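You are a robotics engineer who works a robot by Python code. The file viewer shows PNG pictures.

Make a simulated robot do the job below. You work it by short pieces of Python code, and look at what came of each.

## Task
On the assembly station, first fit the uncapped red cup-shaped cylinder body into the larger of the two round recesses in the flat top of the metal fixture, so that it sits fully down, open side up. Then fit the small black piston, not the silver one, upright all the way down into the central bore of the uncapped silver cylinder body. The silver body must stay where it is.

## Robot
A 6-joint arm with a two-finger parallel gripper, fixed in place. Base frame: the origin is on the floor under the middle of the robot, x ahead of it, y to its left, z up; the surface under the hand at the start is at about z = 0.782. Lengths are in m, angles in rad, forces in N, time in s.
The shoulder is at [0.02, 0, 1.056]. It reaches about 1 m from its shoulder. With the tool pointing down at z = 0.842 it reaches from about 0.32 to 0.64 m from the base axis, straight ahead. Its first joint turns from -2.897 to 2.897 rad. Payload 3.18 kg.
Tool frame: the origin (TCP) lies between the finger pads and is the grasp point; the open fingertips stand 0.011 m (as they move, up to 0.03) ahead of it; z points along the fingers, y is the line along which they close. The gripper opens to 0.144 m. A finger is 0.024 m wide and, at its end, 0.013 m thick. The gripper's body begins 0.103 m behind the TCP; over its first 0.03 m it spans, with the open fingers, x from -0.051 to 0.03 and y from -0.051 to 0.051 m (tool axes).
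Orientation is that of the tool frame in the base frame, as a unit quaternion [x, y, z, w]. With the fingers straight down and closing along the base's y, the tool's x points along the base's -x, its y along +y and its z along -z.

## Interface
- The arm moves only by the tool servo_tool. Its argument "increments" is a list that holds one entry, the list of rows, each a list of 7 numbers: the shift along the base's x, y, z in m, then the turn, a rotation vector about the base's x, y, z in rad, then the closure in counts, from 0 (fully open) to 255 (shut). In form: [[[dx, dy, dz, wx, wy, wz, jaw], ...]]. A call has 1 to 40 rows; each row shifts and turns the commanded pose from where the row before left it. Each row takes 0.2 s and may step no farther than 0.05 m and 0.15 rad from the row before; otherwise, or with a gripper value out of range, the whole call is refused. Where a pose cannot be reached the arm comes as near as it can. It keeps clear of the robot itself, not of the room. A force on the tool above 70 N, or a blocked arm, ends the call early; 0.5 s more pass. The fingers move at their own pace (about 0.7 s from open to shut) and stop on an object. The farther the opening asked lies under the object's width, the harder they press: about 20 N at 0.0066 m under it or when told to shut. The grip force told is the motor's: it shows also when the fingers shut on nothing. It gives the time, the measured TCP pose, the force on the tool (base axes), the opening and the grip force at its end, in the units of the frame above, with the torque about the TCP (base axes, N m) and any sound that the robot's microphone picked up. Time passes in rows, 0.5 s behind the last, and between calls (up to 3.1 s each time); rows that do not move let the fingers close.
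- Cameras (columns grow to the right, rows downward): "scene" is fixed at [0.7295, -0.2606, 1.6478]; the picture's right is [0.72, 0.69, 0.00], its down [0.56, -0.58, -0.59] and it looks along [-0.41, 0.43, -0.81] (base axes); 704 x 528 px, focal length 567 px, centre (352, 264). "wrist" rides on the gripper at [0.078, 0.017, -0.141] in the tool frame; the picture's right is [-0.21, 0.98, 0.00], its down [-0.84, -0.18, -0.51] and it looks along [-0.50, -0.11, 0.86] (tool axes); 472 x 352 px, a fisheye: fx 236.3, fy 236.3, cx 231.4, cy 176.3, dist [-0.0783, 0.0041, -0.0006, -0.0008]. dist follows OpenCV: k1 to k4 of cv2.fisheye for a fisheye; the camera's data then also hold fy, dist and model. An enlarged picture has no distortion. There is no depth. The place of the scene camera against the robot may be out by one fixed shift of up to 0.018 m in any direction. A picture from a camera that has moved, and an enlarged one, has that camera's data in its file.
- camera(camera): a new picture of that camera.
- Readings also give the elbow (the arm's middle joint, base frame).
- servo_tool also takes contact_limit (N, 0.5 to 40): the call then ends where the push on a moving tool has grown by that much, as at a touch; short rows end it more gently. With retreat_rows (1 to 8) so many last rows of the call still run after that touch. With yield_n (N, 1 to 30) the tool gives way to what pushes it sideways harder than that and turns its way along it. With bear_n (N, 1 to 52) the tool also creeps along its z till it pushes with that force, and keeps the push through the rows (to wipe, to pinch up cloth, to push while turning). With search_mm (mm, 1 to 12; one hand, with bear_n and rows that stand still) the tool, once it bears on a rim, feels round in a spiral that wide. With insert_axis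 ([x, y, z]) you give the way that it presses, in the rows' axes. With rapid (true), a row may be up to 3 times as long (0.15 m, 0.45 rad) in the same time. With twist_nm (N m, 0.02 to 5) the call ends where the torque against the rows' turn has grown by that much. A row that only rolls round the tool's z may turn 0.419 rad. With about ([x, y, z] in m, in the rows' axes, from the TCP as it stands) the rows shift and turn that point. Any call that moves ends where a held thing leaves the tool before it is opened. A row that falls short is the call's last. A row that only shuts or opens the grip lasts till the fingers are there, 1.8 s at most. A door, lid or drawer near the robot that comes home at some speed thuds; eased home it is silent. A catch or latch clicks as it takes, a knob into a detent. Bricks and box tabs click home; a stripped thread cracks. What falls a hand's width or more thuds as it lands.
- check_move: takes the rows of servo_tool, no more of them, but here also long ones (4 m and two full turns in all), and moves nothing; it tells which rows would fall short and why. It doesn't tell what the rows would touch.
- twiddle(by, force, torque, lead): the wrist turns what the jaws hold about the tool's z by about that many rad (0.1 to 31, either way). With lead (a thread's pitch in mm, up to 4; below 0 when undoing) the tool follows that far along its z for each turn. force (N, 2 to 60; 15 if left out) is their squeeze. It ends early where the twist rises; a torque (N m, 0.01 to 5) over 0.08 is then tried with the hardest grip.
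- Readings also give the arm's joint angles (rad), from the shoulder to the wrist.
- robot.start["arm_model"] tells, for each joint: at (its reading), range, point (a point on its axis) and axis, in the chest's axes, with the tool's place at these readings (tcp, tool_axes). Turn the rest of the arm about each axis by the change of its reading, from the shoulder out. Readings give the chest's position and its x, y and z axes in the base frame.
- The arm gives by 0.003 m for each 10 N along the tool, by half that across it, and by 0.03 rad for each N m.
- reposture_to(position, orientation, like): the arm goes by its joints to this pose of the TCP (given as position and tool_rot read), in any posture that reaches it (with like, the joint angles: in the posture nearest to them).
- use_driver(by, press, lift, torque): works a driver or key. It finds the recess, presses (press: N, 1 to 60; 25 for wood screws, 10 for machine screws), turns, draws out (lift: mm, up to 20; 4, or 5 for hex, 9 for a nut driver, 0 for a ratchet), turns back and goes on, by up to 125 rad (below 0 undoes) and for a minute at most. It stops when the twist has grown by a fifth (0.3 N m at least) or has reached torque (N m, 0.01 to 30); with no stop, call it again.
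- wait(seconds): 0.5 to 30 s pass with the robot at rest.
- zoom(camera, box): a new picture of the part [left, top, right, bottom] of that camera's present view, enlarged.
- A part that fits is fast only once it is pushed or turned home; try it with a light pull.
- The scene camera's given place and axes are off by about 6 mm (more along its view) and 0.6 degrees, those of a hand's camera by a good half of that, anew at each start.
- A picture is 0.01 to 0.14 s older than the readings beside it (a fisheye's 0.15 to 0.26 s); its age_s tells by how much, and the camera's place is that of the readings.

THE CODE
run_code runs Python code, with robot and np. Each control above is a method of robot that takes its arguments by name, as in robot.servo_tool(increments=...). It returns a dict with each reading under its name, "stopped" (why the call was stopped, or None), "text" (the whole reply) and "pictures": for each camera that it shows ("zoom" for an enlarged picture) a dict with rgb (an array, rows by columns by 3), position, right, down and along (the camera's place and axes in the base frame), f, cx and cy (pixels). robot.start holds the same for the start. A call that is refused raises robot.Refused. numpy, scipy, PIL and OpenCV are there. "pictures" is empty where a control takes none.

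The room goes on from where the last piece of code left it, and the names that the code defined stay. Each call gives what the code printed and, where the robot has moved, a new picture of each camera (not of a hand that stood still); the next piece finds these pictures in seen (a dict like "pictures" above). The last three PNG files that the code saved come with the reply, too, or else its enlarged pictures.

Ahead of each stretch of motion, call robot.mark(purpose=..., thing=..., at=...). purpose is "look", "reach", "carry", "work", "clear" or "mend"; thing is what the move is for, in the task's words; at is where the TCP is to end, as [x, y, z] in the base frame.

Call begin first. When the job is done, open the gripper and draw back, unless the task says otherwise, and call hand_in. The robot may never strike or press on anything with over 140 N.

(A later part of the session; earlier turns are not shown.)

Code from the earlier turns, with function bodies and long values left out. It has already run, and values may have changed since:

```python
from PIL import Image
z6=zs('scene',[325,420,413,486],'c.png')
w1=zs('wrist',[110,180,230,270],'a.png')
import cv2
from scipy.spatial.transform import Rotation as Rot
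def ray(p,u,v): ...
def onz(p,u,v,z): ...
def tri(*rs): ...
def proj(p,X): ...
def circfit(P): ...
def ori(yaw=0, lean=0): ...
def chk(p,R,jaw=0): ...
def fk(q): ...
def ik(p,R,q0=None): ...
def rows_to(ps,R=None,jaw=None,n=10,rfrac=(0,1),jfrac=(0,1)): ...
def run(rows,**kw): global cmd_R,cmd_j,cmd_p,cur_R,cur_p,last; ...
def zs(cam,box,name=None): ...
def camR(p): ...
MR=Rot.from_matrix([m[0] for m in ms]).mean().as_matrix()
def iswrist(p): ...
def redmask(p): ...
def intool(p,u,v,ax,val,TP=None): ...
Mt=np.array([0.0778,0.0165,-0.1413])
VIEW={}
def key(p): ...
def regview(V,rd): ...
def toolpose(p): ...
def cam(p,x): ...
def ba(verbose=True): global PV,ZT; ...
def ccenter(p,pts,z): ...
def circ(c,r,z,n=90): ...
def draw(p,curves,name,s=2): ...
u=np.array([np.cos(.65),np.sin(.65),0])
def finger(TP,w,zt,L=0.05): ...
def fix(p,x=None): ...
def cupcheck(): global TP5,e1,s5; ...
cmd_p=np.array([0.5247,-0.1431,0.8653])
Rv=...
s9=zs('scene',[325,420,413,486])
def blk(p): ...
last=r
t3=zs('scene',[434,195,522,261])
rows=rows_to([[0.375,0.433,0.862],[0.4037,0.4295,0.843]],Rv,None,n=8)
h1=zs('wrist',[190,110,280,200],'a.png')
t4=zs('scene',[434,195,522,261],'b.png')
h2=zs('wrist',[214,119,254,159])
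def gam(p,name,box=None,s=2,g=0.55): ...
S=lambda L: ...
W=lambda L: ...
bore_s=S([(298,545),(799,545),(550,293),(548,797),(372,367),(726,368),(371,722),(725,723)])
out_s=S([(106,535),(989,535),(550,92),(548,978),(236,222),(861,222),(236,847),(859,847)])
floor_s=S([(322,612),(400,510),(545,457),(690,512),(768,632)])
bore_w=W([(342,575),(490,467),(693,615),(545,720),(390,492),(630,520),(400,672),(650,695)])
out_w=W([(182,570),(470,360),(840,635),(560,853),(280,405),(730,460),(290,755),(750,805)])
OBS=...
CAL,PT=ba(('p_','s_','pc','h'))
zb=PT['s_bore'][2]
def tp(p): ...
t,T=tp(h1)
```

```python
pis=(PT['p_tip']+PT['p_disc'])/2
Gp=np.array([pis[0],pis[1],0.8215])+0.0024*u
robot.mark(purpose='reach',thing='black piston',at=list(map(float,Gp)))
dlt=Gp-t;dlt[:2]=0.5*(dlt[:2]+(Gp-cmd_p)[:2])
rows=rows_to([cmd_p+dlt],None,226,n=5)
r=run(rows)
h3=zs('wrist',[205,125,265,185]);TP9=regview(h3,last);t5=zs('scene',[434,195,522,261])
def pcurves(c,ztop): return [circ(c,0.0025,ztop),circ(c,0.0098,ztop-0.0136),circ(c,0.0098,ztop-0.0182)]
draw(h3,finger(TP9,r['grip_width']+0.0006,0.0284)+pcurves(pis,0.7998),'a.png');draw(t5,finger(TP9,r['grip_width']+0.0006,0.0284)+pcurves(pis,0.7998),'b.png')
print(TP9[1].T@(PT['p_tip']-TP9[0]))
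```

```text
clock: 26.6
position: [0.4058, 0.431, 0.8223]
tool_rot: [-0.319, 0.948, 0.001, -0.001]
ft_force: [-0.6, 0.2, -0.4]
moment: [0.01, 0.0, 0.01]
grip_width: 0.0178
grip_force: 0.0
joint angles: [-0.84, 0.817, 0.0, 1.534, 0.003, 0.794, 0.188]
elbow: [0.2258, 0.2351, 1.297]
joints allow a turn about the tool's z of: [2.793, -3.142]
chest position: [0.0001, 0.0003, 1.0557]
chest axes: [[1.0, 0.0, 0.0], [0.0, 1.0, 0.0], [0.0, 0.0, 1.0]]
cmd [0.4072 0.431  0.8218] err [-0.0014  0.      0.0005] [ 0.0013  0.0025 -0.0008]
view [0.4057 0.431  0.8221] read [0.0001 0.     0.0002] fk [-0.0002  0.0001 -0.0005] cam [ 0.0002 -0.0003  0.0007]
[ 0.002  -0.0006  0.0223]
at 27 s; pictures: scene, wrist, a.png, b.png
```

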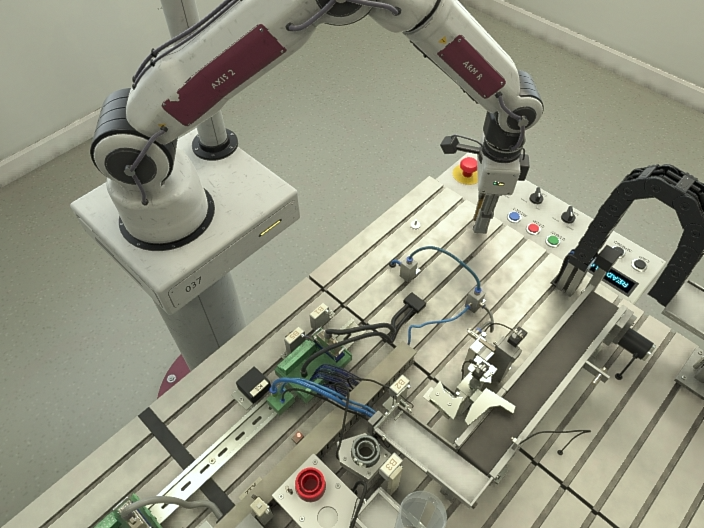

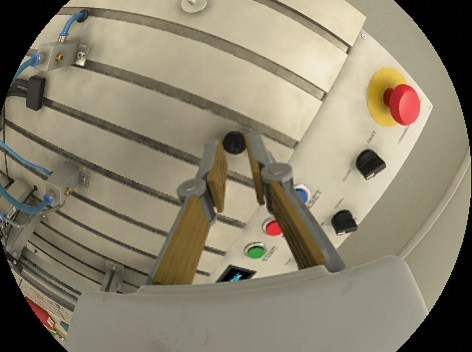

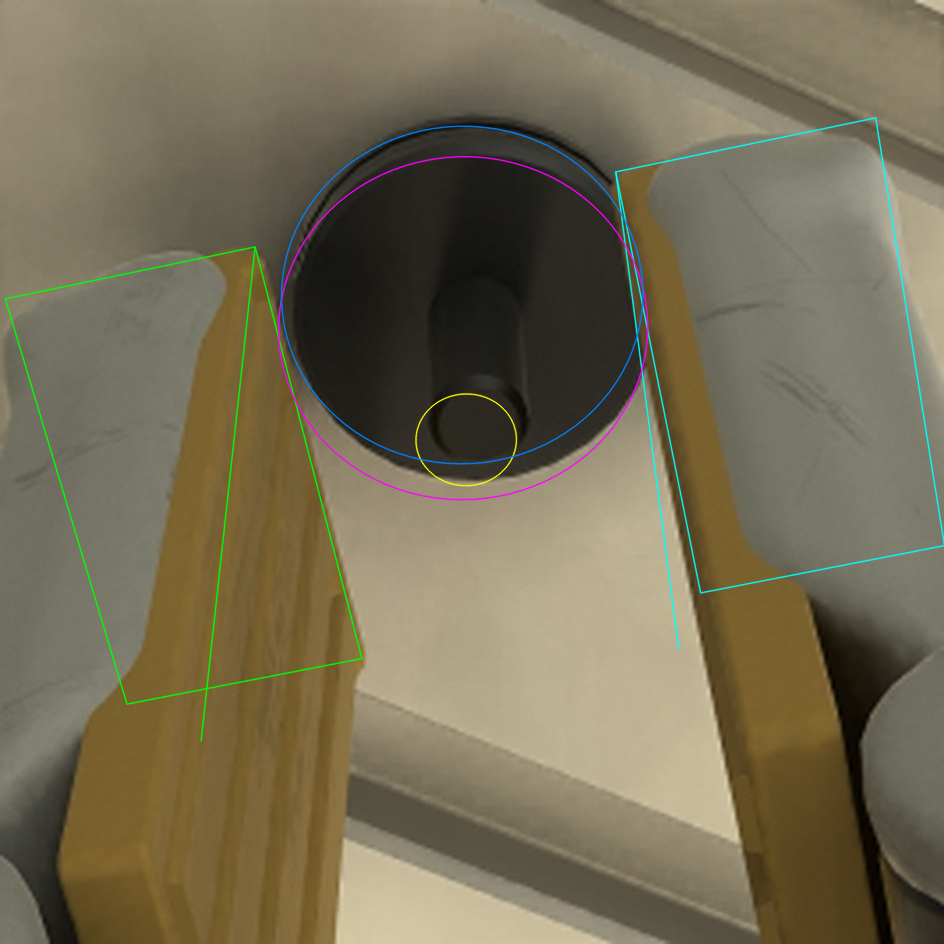

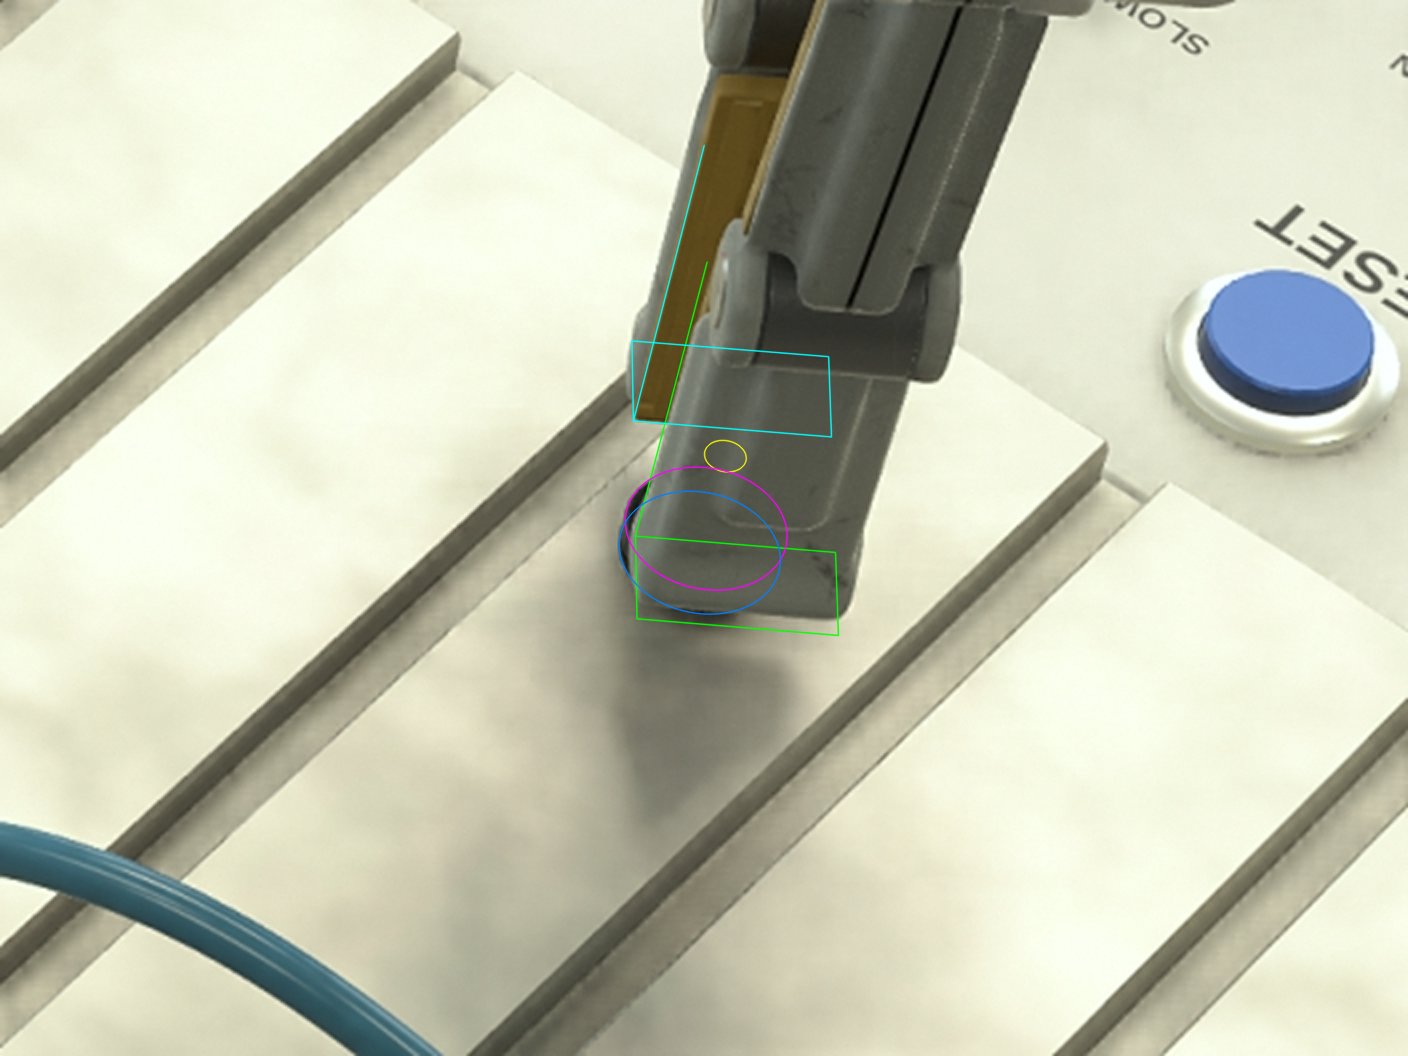

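```python
r=run([[0,0,-0.0007,0,0,0,234],[0,0,-0.0005,0,0,0,244],[0,0,0,0,0,0,255],[0,0,0,0,0,0,255]])
h4=zs('wrist',[205,125,265,185]);TP10=regview(h4,last);t6=zs('scene',[434,195,522,261])
gam(h4,'a.png');draw(t6,finger(TP10,r['grip_width']+0.0006,0.0273)+pcurves(pis,0.7998),'b.png')
```

```text
clock: 27.9
position: [0.4058, 0.4311, 0.8204]
tool_rot: [-0.319, 0.948, 0.001, -0.001]
ft_force: [0.6, -0.4, 0.6]
mean force: [-0.17, 0.05, 0.21]
moment: [0.01, 0.0, 0.01]
grip_width: 0.0053
grip_force: 18.6
joint angles: [-0.84, 0.82, 0.0, 1.534, 0.003, 0.789, 0.188]
elbow: [0.2298, 0.2343, 1.3003]
joints allow a turn about the tool's z of: [2.793, -3.142]
chest position: [0.0001, 0.0003, 1.0557]
chest axes: [[1.0, 0.0, 0.0], [0.0, 1.0, 0.0], [0.0, 0.0, 1.0]]
cmd [0.4072 0.431  0.8206] err [-0.0014  0.0001 -0.0002] [ 0.0013  0.0025 -0.0008]
view [0.4059 0.4311 0.8202] read [-0.0001  0.      0.0002] fk [ 0.0001  0.0004 -0.0003] cam [ 0.0001 -0.001  -0.0001]
at 28 s; pictures: scene, wrist, a.png, b.png
```

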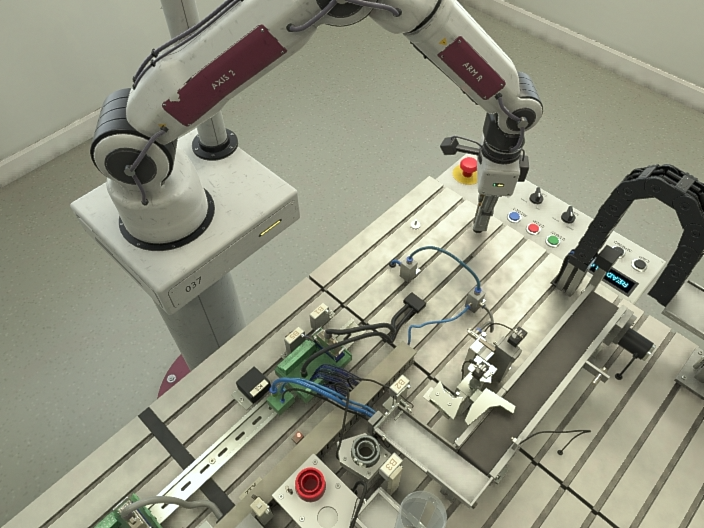

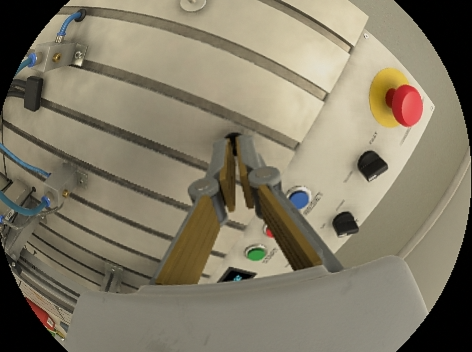

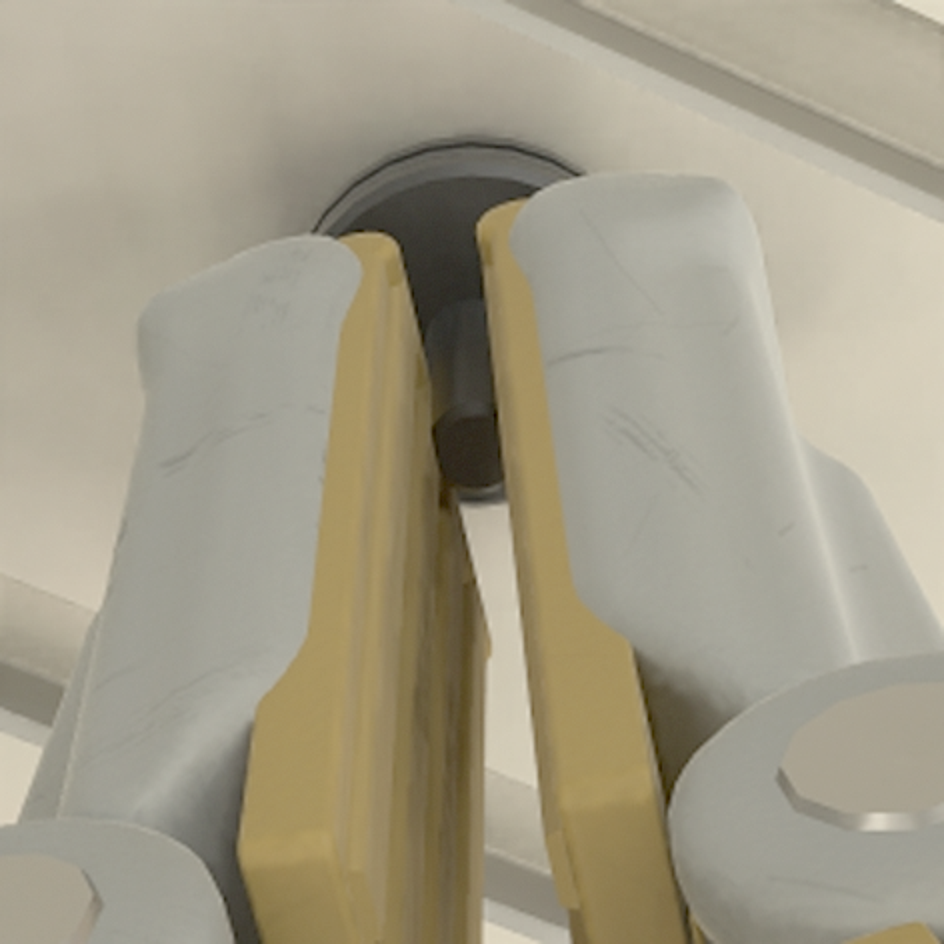

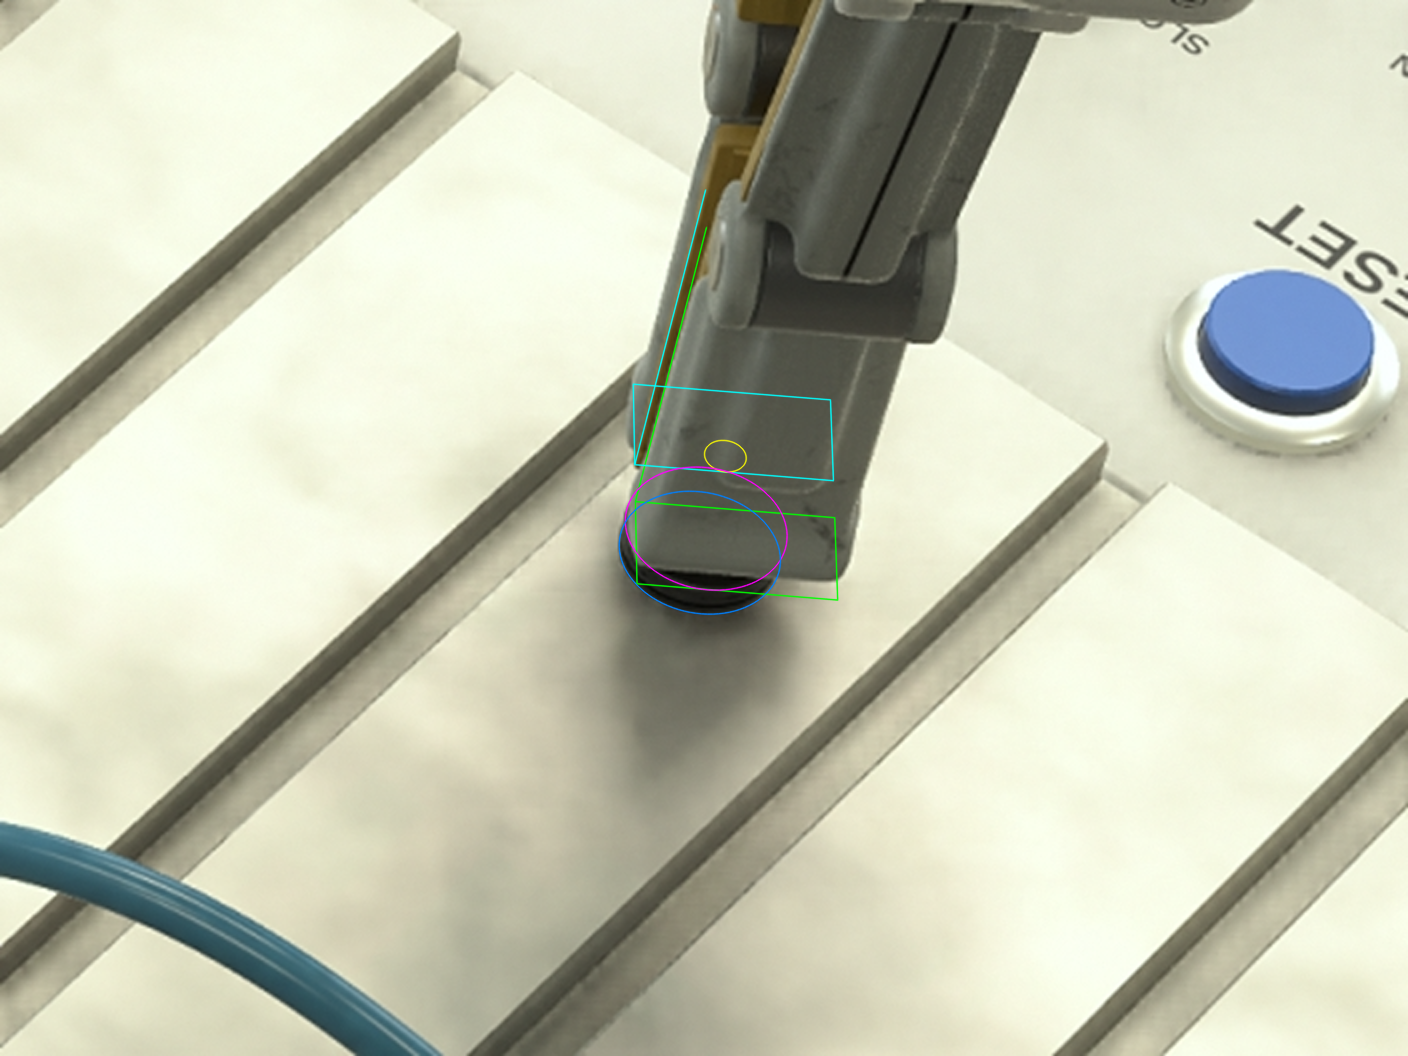

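```python
sb=PT['s_bore'].copy();Hs=np.array([sb[0],sb[1],0.918])+0.0024*u
robot.mark(purpose='carry',thing='black piston',at=[float(Hs[0]),float(Hs[1]),0.876])
rows=rows_to([cmd_p+[0,0,0.03],[0.408,0.41,0.905],[0.42,0.34,0.94],[0.48,0.15,0.948],[0.54,-0.02,0.934],Hs],Rv,255,n=22)
c=robot.check_move(increments=[rows]);print(c['text'])
if c['text'].startswith('every'):
    r=run(rows)
    k1=zs('wrist',[185,85,285,185],'a.png');TP11=regview(k1,last);k2=zs('wrist',[205,125,265,185]);u1=zs('scene',[325,420,413,486],'c.png');k3=zs('wrist',[200,100,264,164]);gam(k3,'b.png',g=0.7)
    kw=zs('wrist',[60,60,220,220])
```

```text
every row is in reach
clock: 32.9
position: [0.5535, -0.0548, 0.917]
tool_rot: [-0.319, 0.948, -0.001, 0.0]
ft_force: [0.2, 0.0, 0.5]
moment: [0.06, 0.02, -0.01]
grip_width: 0.0053
grip_force: 17.9
joint angles: [0.099, 0.583, 0.0, 1.663, -0.003, 0.895, -0.747]
elbow: [0.2672, -0.0271, 1.3624]
joints allow a turn about the tool's z of: [3.665, -2.269]
chest position: [0.0001, 0.0003, 1.0557]
chest axes: [[1.0, 0.0, 0.0], [0.0, 1.0, 0.0], [0.0, 0.0, 1.0]]
cmd [ 0.5539 -0.0537  0.918 ] err [-0.0004 -0.0011 -0.001 ] [-0.0019 -0.0006 -0.0008]
view [ 0.553  -0.0544  0.9169] read [ 0.0005 -0.0004  0.0001] fk [-0.0003  0.0008 -0.0003] cam [-0.001  -0.0004  0.0003]
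at 33 s; pictures: scene, wrist, a.png, c.png, b.png
```

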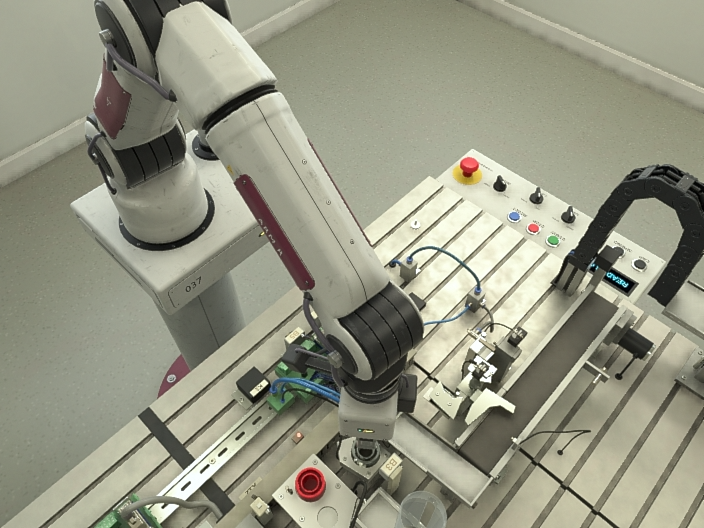

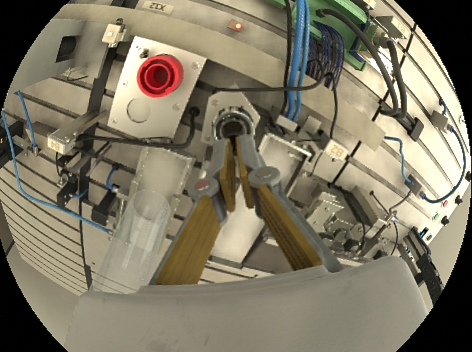

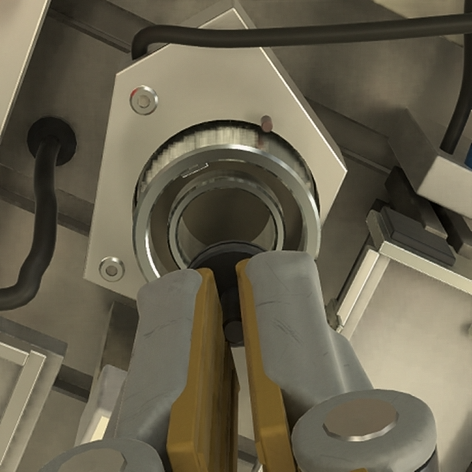

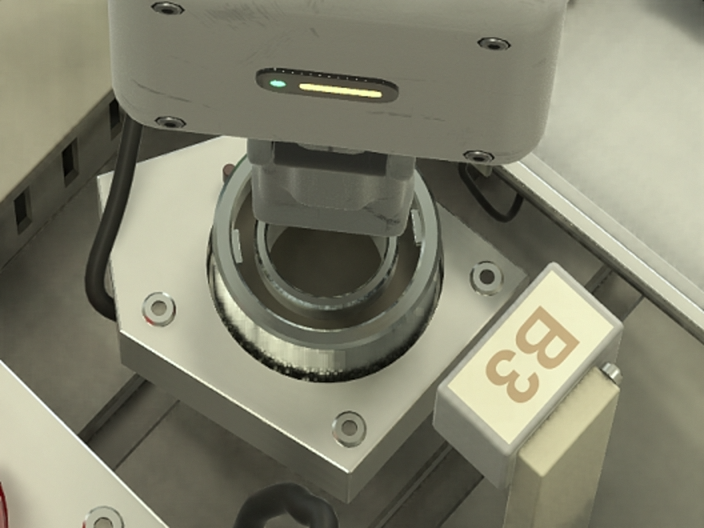

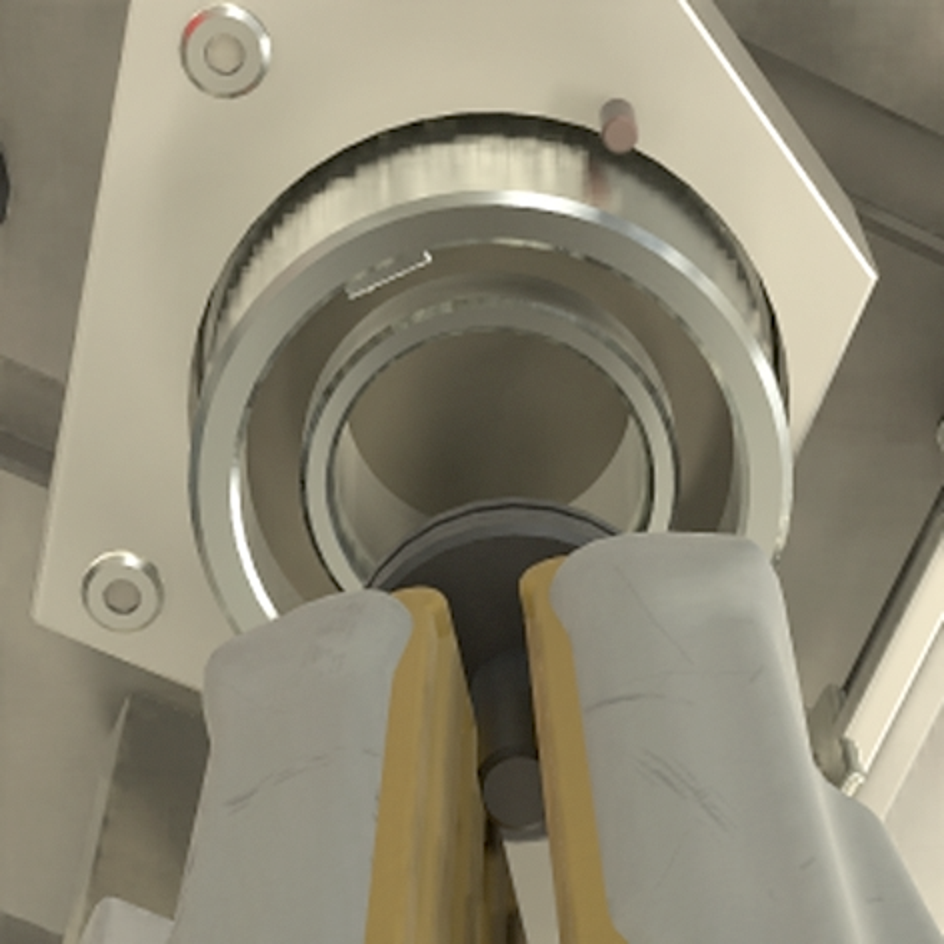

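```python
Hf=lambda L:[(a/2,b/2) for a,b in L]
bore_k=Hf([(327,490),(495,331),(654,480),(372,380),(605,372),(365,585),(647,525),(430,343),(555,342)])
OBS+=[('s_bore',k3,*ccenter(k3,bore_k,0.846)),('s_pin',k3,620/2,136/2),('s_hc',k3,878/2,276/2),('hscrew1',k3,224/2,54/2),('hscrew2',k3,121/2,596/2),('hscrew2',z6,348.5,427.5),('hc2',k3,31/2,622/2),('hc2',z6,351,474),('hc3',k1,235,8),('hc3',z6,96,177),('hc4',k1,116,73),('hc4',z6,118,330)]
hp=Hf([(479,426),(476,311)])
OBS+=[('p_tip',h3,*hp[0]),('p_disc',h3,*hp[1])]
CAL,PT=ba(('p_','s_','h'))
t,T=tp(k3);print(t,'bore in tool',T.T@(PT['s_bore']-t), circfit(np.array([onz(fix(k3),*p,PT['s_bore'][2]) for p in bore_k])))
t9,T9=tp(h3);print(t9,T9.T@(PT['p_tip']-t9),T9.T@(PT['p_disc']-t9))
ztop=(T9.T@(PT['p_tip']-t9))[2]-0.0018
print(ztop,intool(h4,472/2,451/2,2,ztop,tp(h4)),intool(k3,513/2,791/2,2,ztop,tp(k3)))
print('disc far/near',intool(k3,517/2,841/2,2,ztop+0.0138,tp(k3)),intool(k3,505/2,535/2,2,ztop+0.0136,tp(k3)),intool(k3,500/2,496/2,2,ztop+0.018,tp(k3)))
pt_tool=intool(k3,513/2,791/2,2,ztop,tp(k3));pw=t+T@pt_tool;print(pw,PT['s_bore'])
sb=PT['s_bore']
draw(k3,pcurves(pw,pw[2])+[circ(sb,0.011,sb[2]),circ(sb,0.0195,PT['s_out'][2]),circ(sb,0.01045,sb[2]-0.02)],'a.png',3)
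print(np.abs(k2['rgb'].astype(int)-h4['rgb'].astype(int))[80:240,215:240].mean())
gam(k2,'b.png')
```

```text
cal [-0.003  -0.0034  0.0038 -0.003  -0.0058  0.0058 -0.0071  0.0072 -0.007  -0.0003 -0.0064  0.0034  0.0119  0.0003  0.0292  0.0285  0.0102] ['32', '65', 'open']
sd  [0.0004 0.0004 0.0008 0.0022 0.0022 0.0013 0.0025 0.0015 0.0016 0.002  0.0028 0.0023 0.0001 0.0002 0.0011 0.001  0.0008]
finger res [0.5 0.6 1.  0.7 0.7 0.3 0.1 1.1 0.5 0.3 0.3 0.7 0.6]
corner2 [0.2804 0.4781 0.7817] [0.0006 0.0006 0.001 ] [1.  0.1 3.3 2. ]
hc2 [ 0.5803 -0.0791  0.8309] [0.0005 0.0004 0.0012] [0.2 0.3]
hc3 [ 0.512  -0.0723  0.8313] [0.0005 0.0004 0.0015] [0.6 0.7]
hc4 [ 0.534  -0.0894  0.8318] [0.0005 0.0004 0.0014] [0. 0.]
hex [0.598  0.0917 0.864 ] [0.0005 0.0004 0.001 ] [0.5 0.  0.3 0.6]
hscrew1 [ 0.5367 -0.0819  0.8321] [0.0005 0.0004 0.001 ] [0.5 0.9 1.4 1.1]
hscrew2 [ 0.575  -0.074   0.8326] [0.0005 0.0004 0.0012] [0.2 0.3]
p_disc [0.4039 0.4295 0.7854] [0.0005 0.0004 0.0011] [0.7 0.1 0.6]
p_tip [0.4042 0.4296 0.7992] [0.0005 0.0004 0.0011] [0.1 0.6 0.2]
s_bore [ 0.5523 -0.0553  0.8457] [0.0005 0.0004 0.001 ] [0.3 0.3 0.1]
s_hc [ 0.532  -0.0354  0.8312] [0.0005 0.0004 0.0011] [0.6 0.4 0.4]
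s_out [ 0.5523 -0.0553  0.8474] [0.0005 0.0005 0.0011] [0.  0.1]
s_pin [ 0.5298 -0.0564  0.8365] [0.0005 0.0004 0.0011] [0.3 0.5 0.2]
[ 0.5521 -0.0534  0.9168] bore in tool [ 0.0009 -0.0016  0.0711] (array([ 0.5523, -0.0554]), np.float64(0.021627567510775287), np.float64(6.730078044203387e-05))
[0.4063 0.4309 0.8223] [0.0024 0.0002 0.0231] [0.0026 0.0002 0.0369]
0.02130379132441431 [ 0.0019 -0.0003  0.0213] [ 0.002  -0.0004  0.0213]
disc far/near [-0.0076 -0.0021  0.0351] [0.011  0.0012 0.0349] [0.0117 0.0011 0.0393]
[ 0.5508 -0.055   0.8955] [ 0.5523 -0.0553  0.8457]
4.1258333333333335
at 33 s; pictures: a.png, b.png
```

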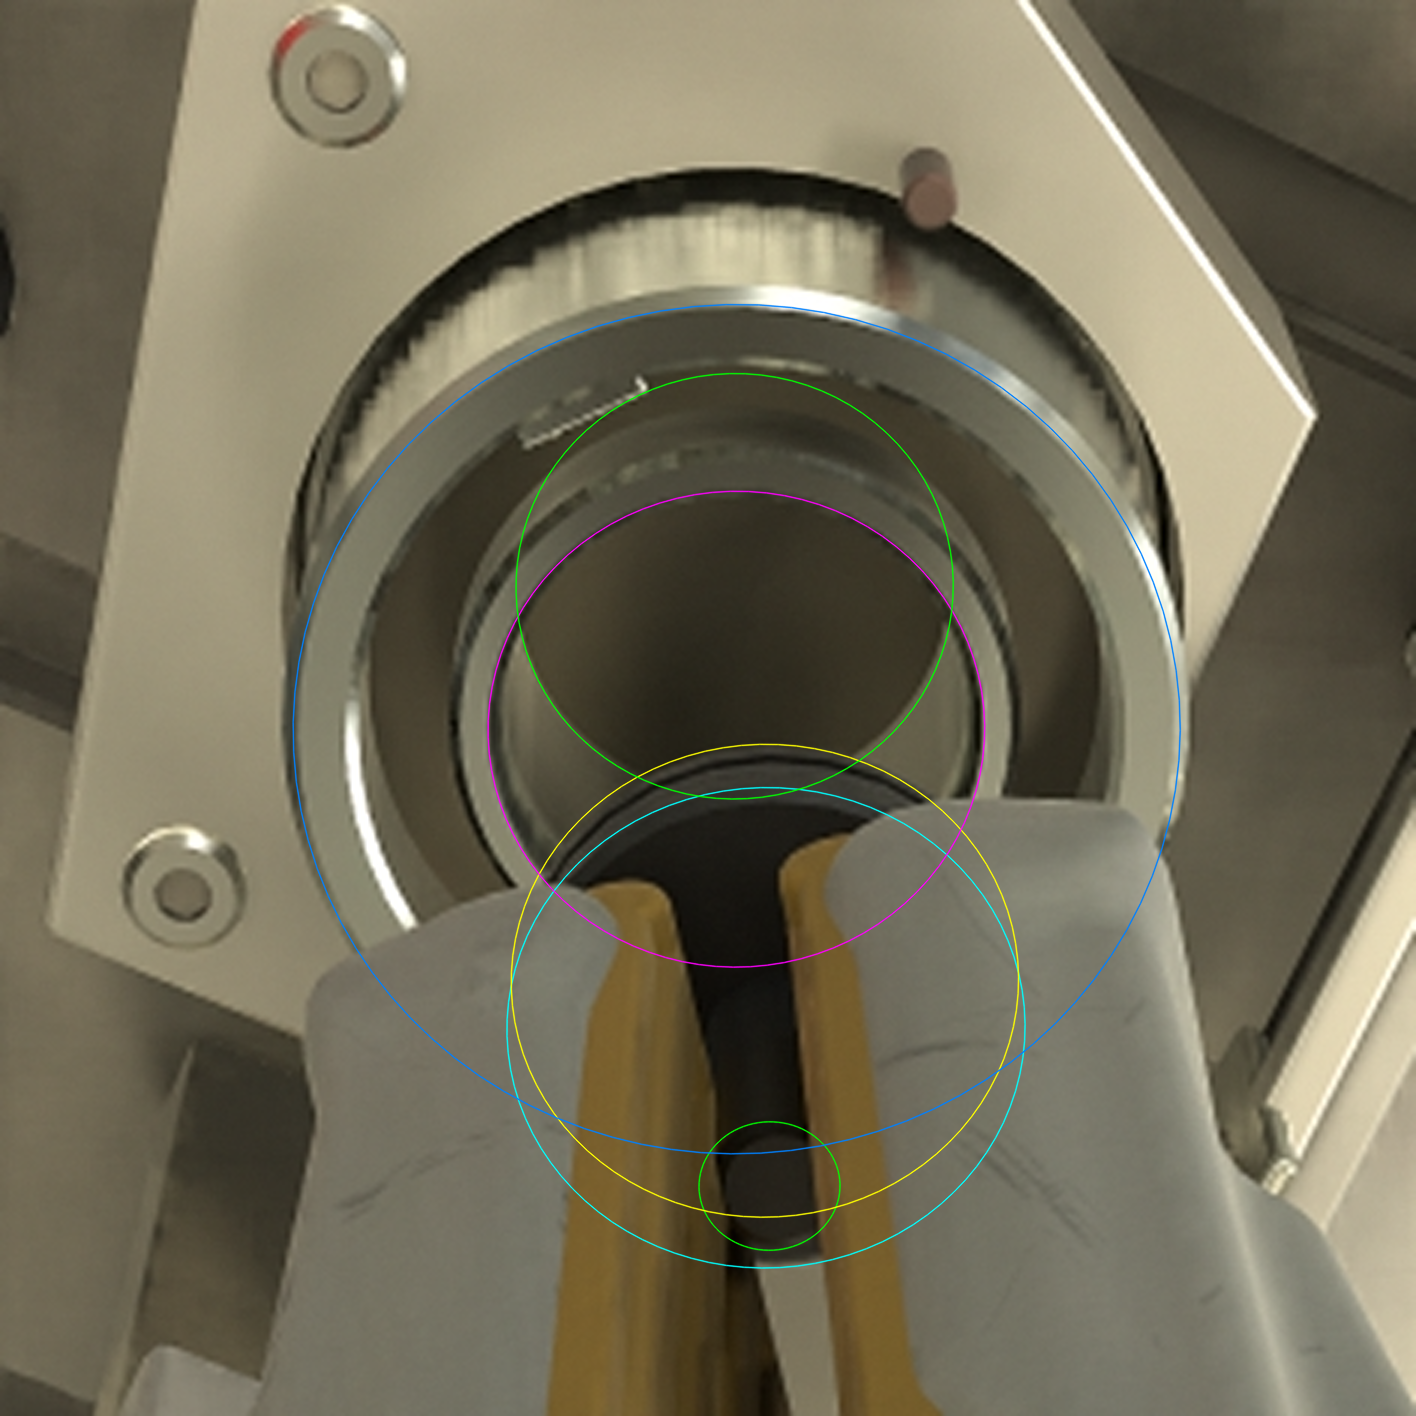

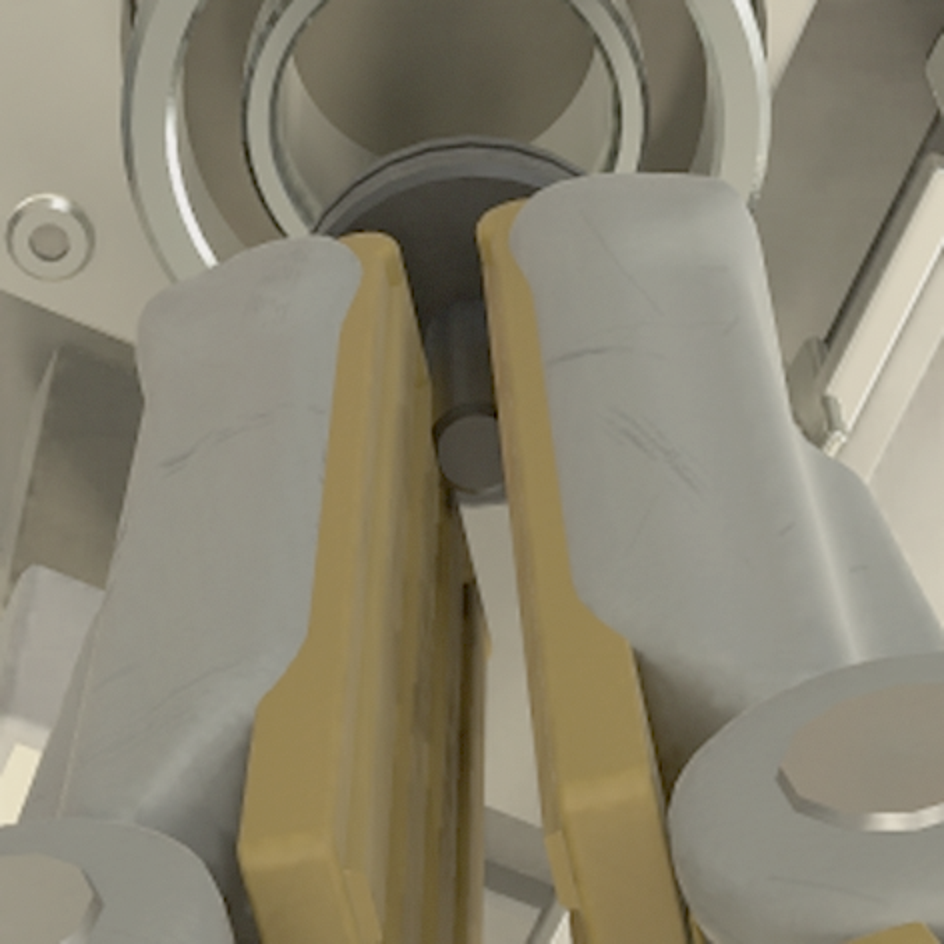

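```python
TPk=tp(k3)
rows=rows_to([cmd_p+[0.0006,-0.0001,-0.0285]],None,None,n=6)
r=run(rows)
def shift(ref,new,box):
    a=cv2.cvtColor(ref['rgb'],cv2.COLOR_RGB2GRAY)[box[1]:box[3],box[0]:box[2]];b=cv2.cvtColor(new['rgb'],cv2.COLOR_RGB2GRAY)
    m=cv2.matchTemplate(b,a,cv2.TM_CCOEFF_NORMED);y,x=np.unravel_index(m.argmax(),m.shape)
    sp=lambda l,c,r:0.5*(l-r)/(l-2*c+r)
    return np.array([x+sp(*m[y,x-1:x+2])-box[0],y+sp(*m[y-1:y+2,x])-box[1]]),m.max()
def look():
    m=zs('wrist',[195,95,275,175]);regview(m,last);s=zs('scene',[325,420,413,486],'b.png');gam(m,'a.png',s=3,g=0.7)
    print('led shift',shift(u1,s,(250,60,405,112)))
    return m,s
m1,u2=look()
```

```text
clock: 34.4
position: [0.5524, -0.0536, 0.8903]
tool_rot: [-0.319, 0.948, -0.001, 0.0]
ft_force: [0.0, 0.4, -0.6]
moment: [0.0, -0.01, 0.0]
grip_width: 0.0053
grip_force: 17.8
joint angles: [0.099, 0.621, 0.0, 1.688, -0.005, 0.833, -0.745]
elbow: [0.2789, -0.028, 1.3546]
joints allow a turn about the tool's z of: [3.665, -2.269]
chest position: [0.0001, 0.0003, 1.0557]
chest axes: [[1.0, 0.0, 0.0], [0.0, 1.0, 0.0], [0.0, 0.0, 1.0]]
cmd [ 0.5545 -0.0538  0.8895] err [-0.0021  0.0002  0.0008] [-0.0019 -0.0006 -0.0008]
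view [ 0.5523 -0.0537  0.8899] read [0.0001 0.0001 0.0004] fk [-0.0003 -0.0001 -0.0006] cam [ 0.0002 -0.0002  0.0001]
led shift (array([-0.9938, 70.1507]), np.float32(0.9231844))
at 34 s; pictures: scene, wrist, b.png, a.png
```

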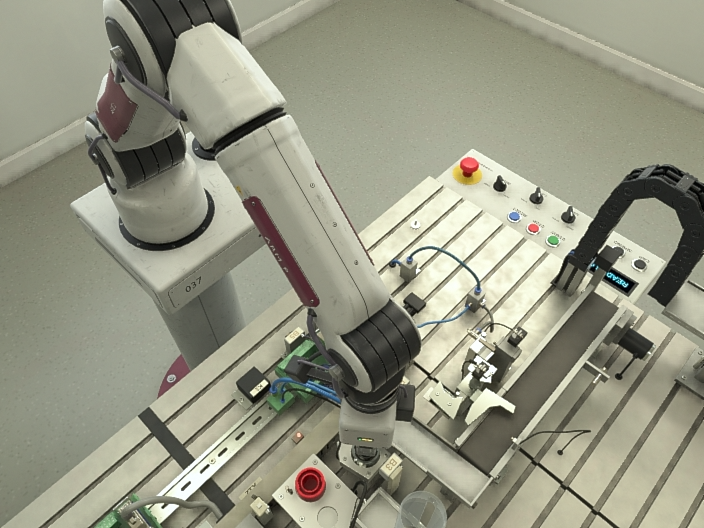

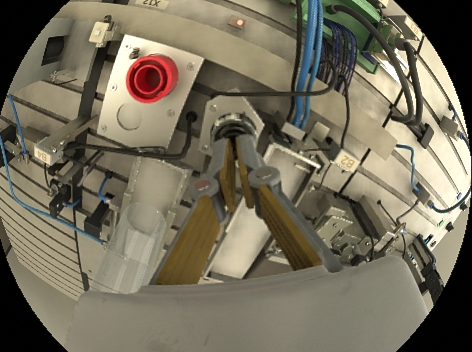

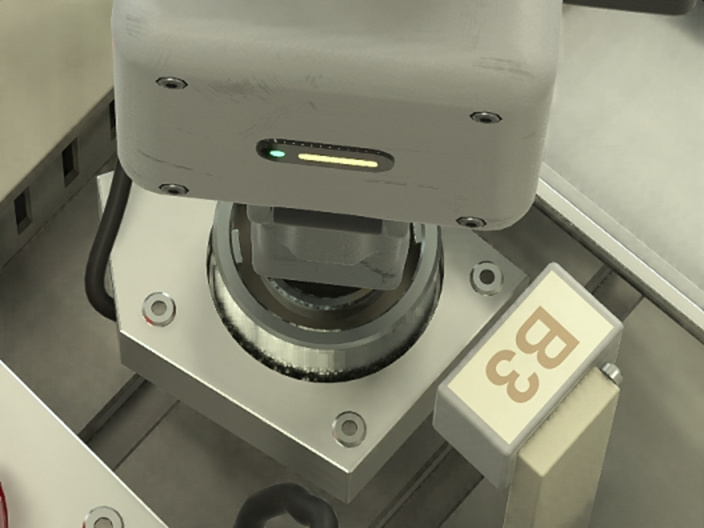

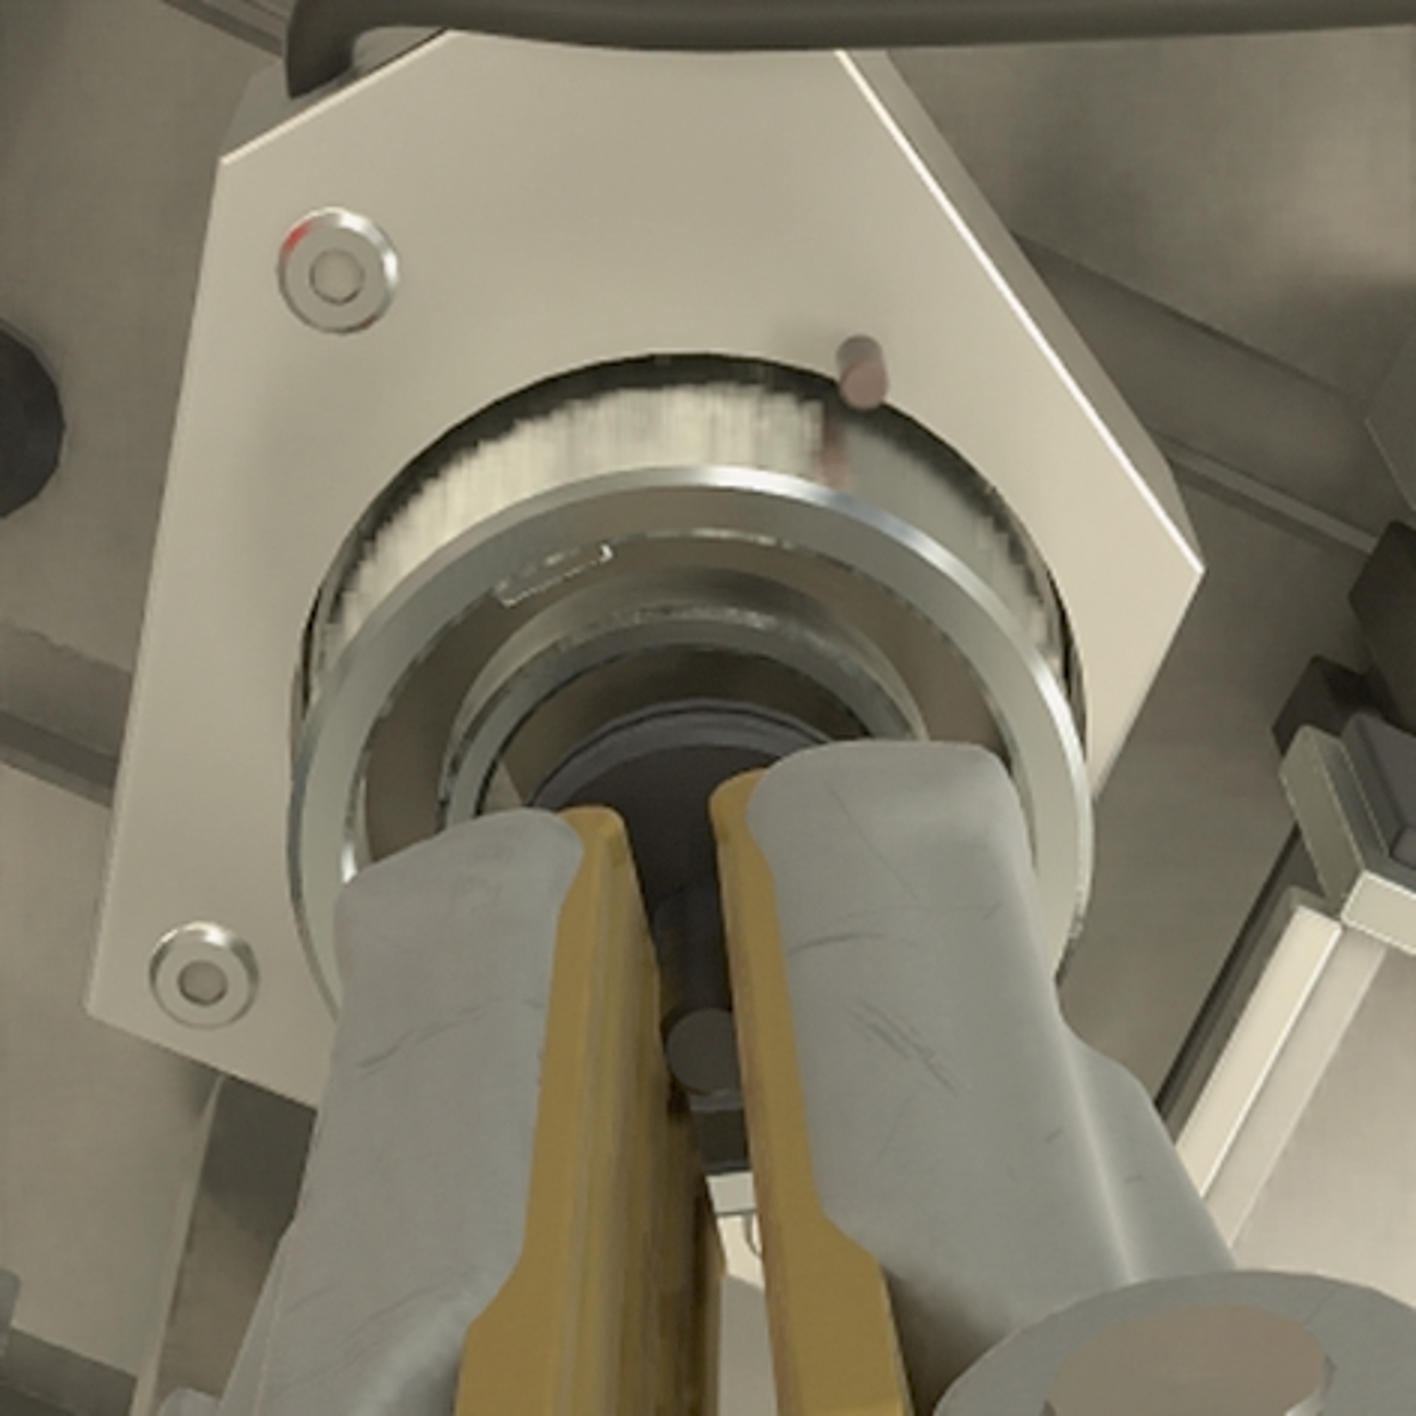

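```python
REF={n:onz(fix(o[1]),o[2],o[3],PT[n][2]) for o in OBS for n in [o[0]] if (o[1] is k3 or o[1] is k1)}
pt_tool=np.array([0.0019,-0.0003,0.0213])
def locate(m,obs,name='a.png'):
    # translation only; rotation as in the reference view
    q=fix(k3);Rc=np.c_[q['right'],q['down'],q['along']]
    rs=[(REF[n],-Rc@camR(m).T@ray(m,a/3,b/3)[1]) for n,(a,b) in obs.items()]
    o,res=tri(*rs);T=TPk[1];t=o-T@(Mt+CAL[:3]);VIEW[key(m)]=(t,T)
    pw=t+T@pt_tool;print('tcp',t,'res',np.round([1e3*np.linalg.norm(x) for x in res],2),'piston bottom',pw-[0,0,0.0182],'to bore mm',1e3*(sb-pw+[0,0,0.0182]))
    draw(m,pcurves(pw,pw[2])+[circ(sb,0.011,sb[2]),circ(sb,0.0195,PT['s_out'][2])],name,3)
    return t,T,pw
t,T,pw=locate(m1,{'hscrew1':(336,275),'hscrew2':(202,982),'s_pin':(865,384),'s_hc':(1204,571),'hc2':(84,1013),'hc4':(219,159)})
draw(u2,finger((t,T),0.0059,0.0273)+pcurves(pw,pw[2]),'b.png')
```

```text
tcp [ 0.553  -0.0538  0.8911] res [0.09 0.03 0.16 0.21 0.08 0.12] piston bottom [ 0.5516 -0.0552  0.8516] to bore mm [ 0.7268 -0.1619 -5.8694]
at 34 s; pictures: a.png, b.png
```

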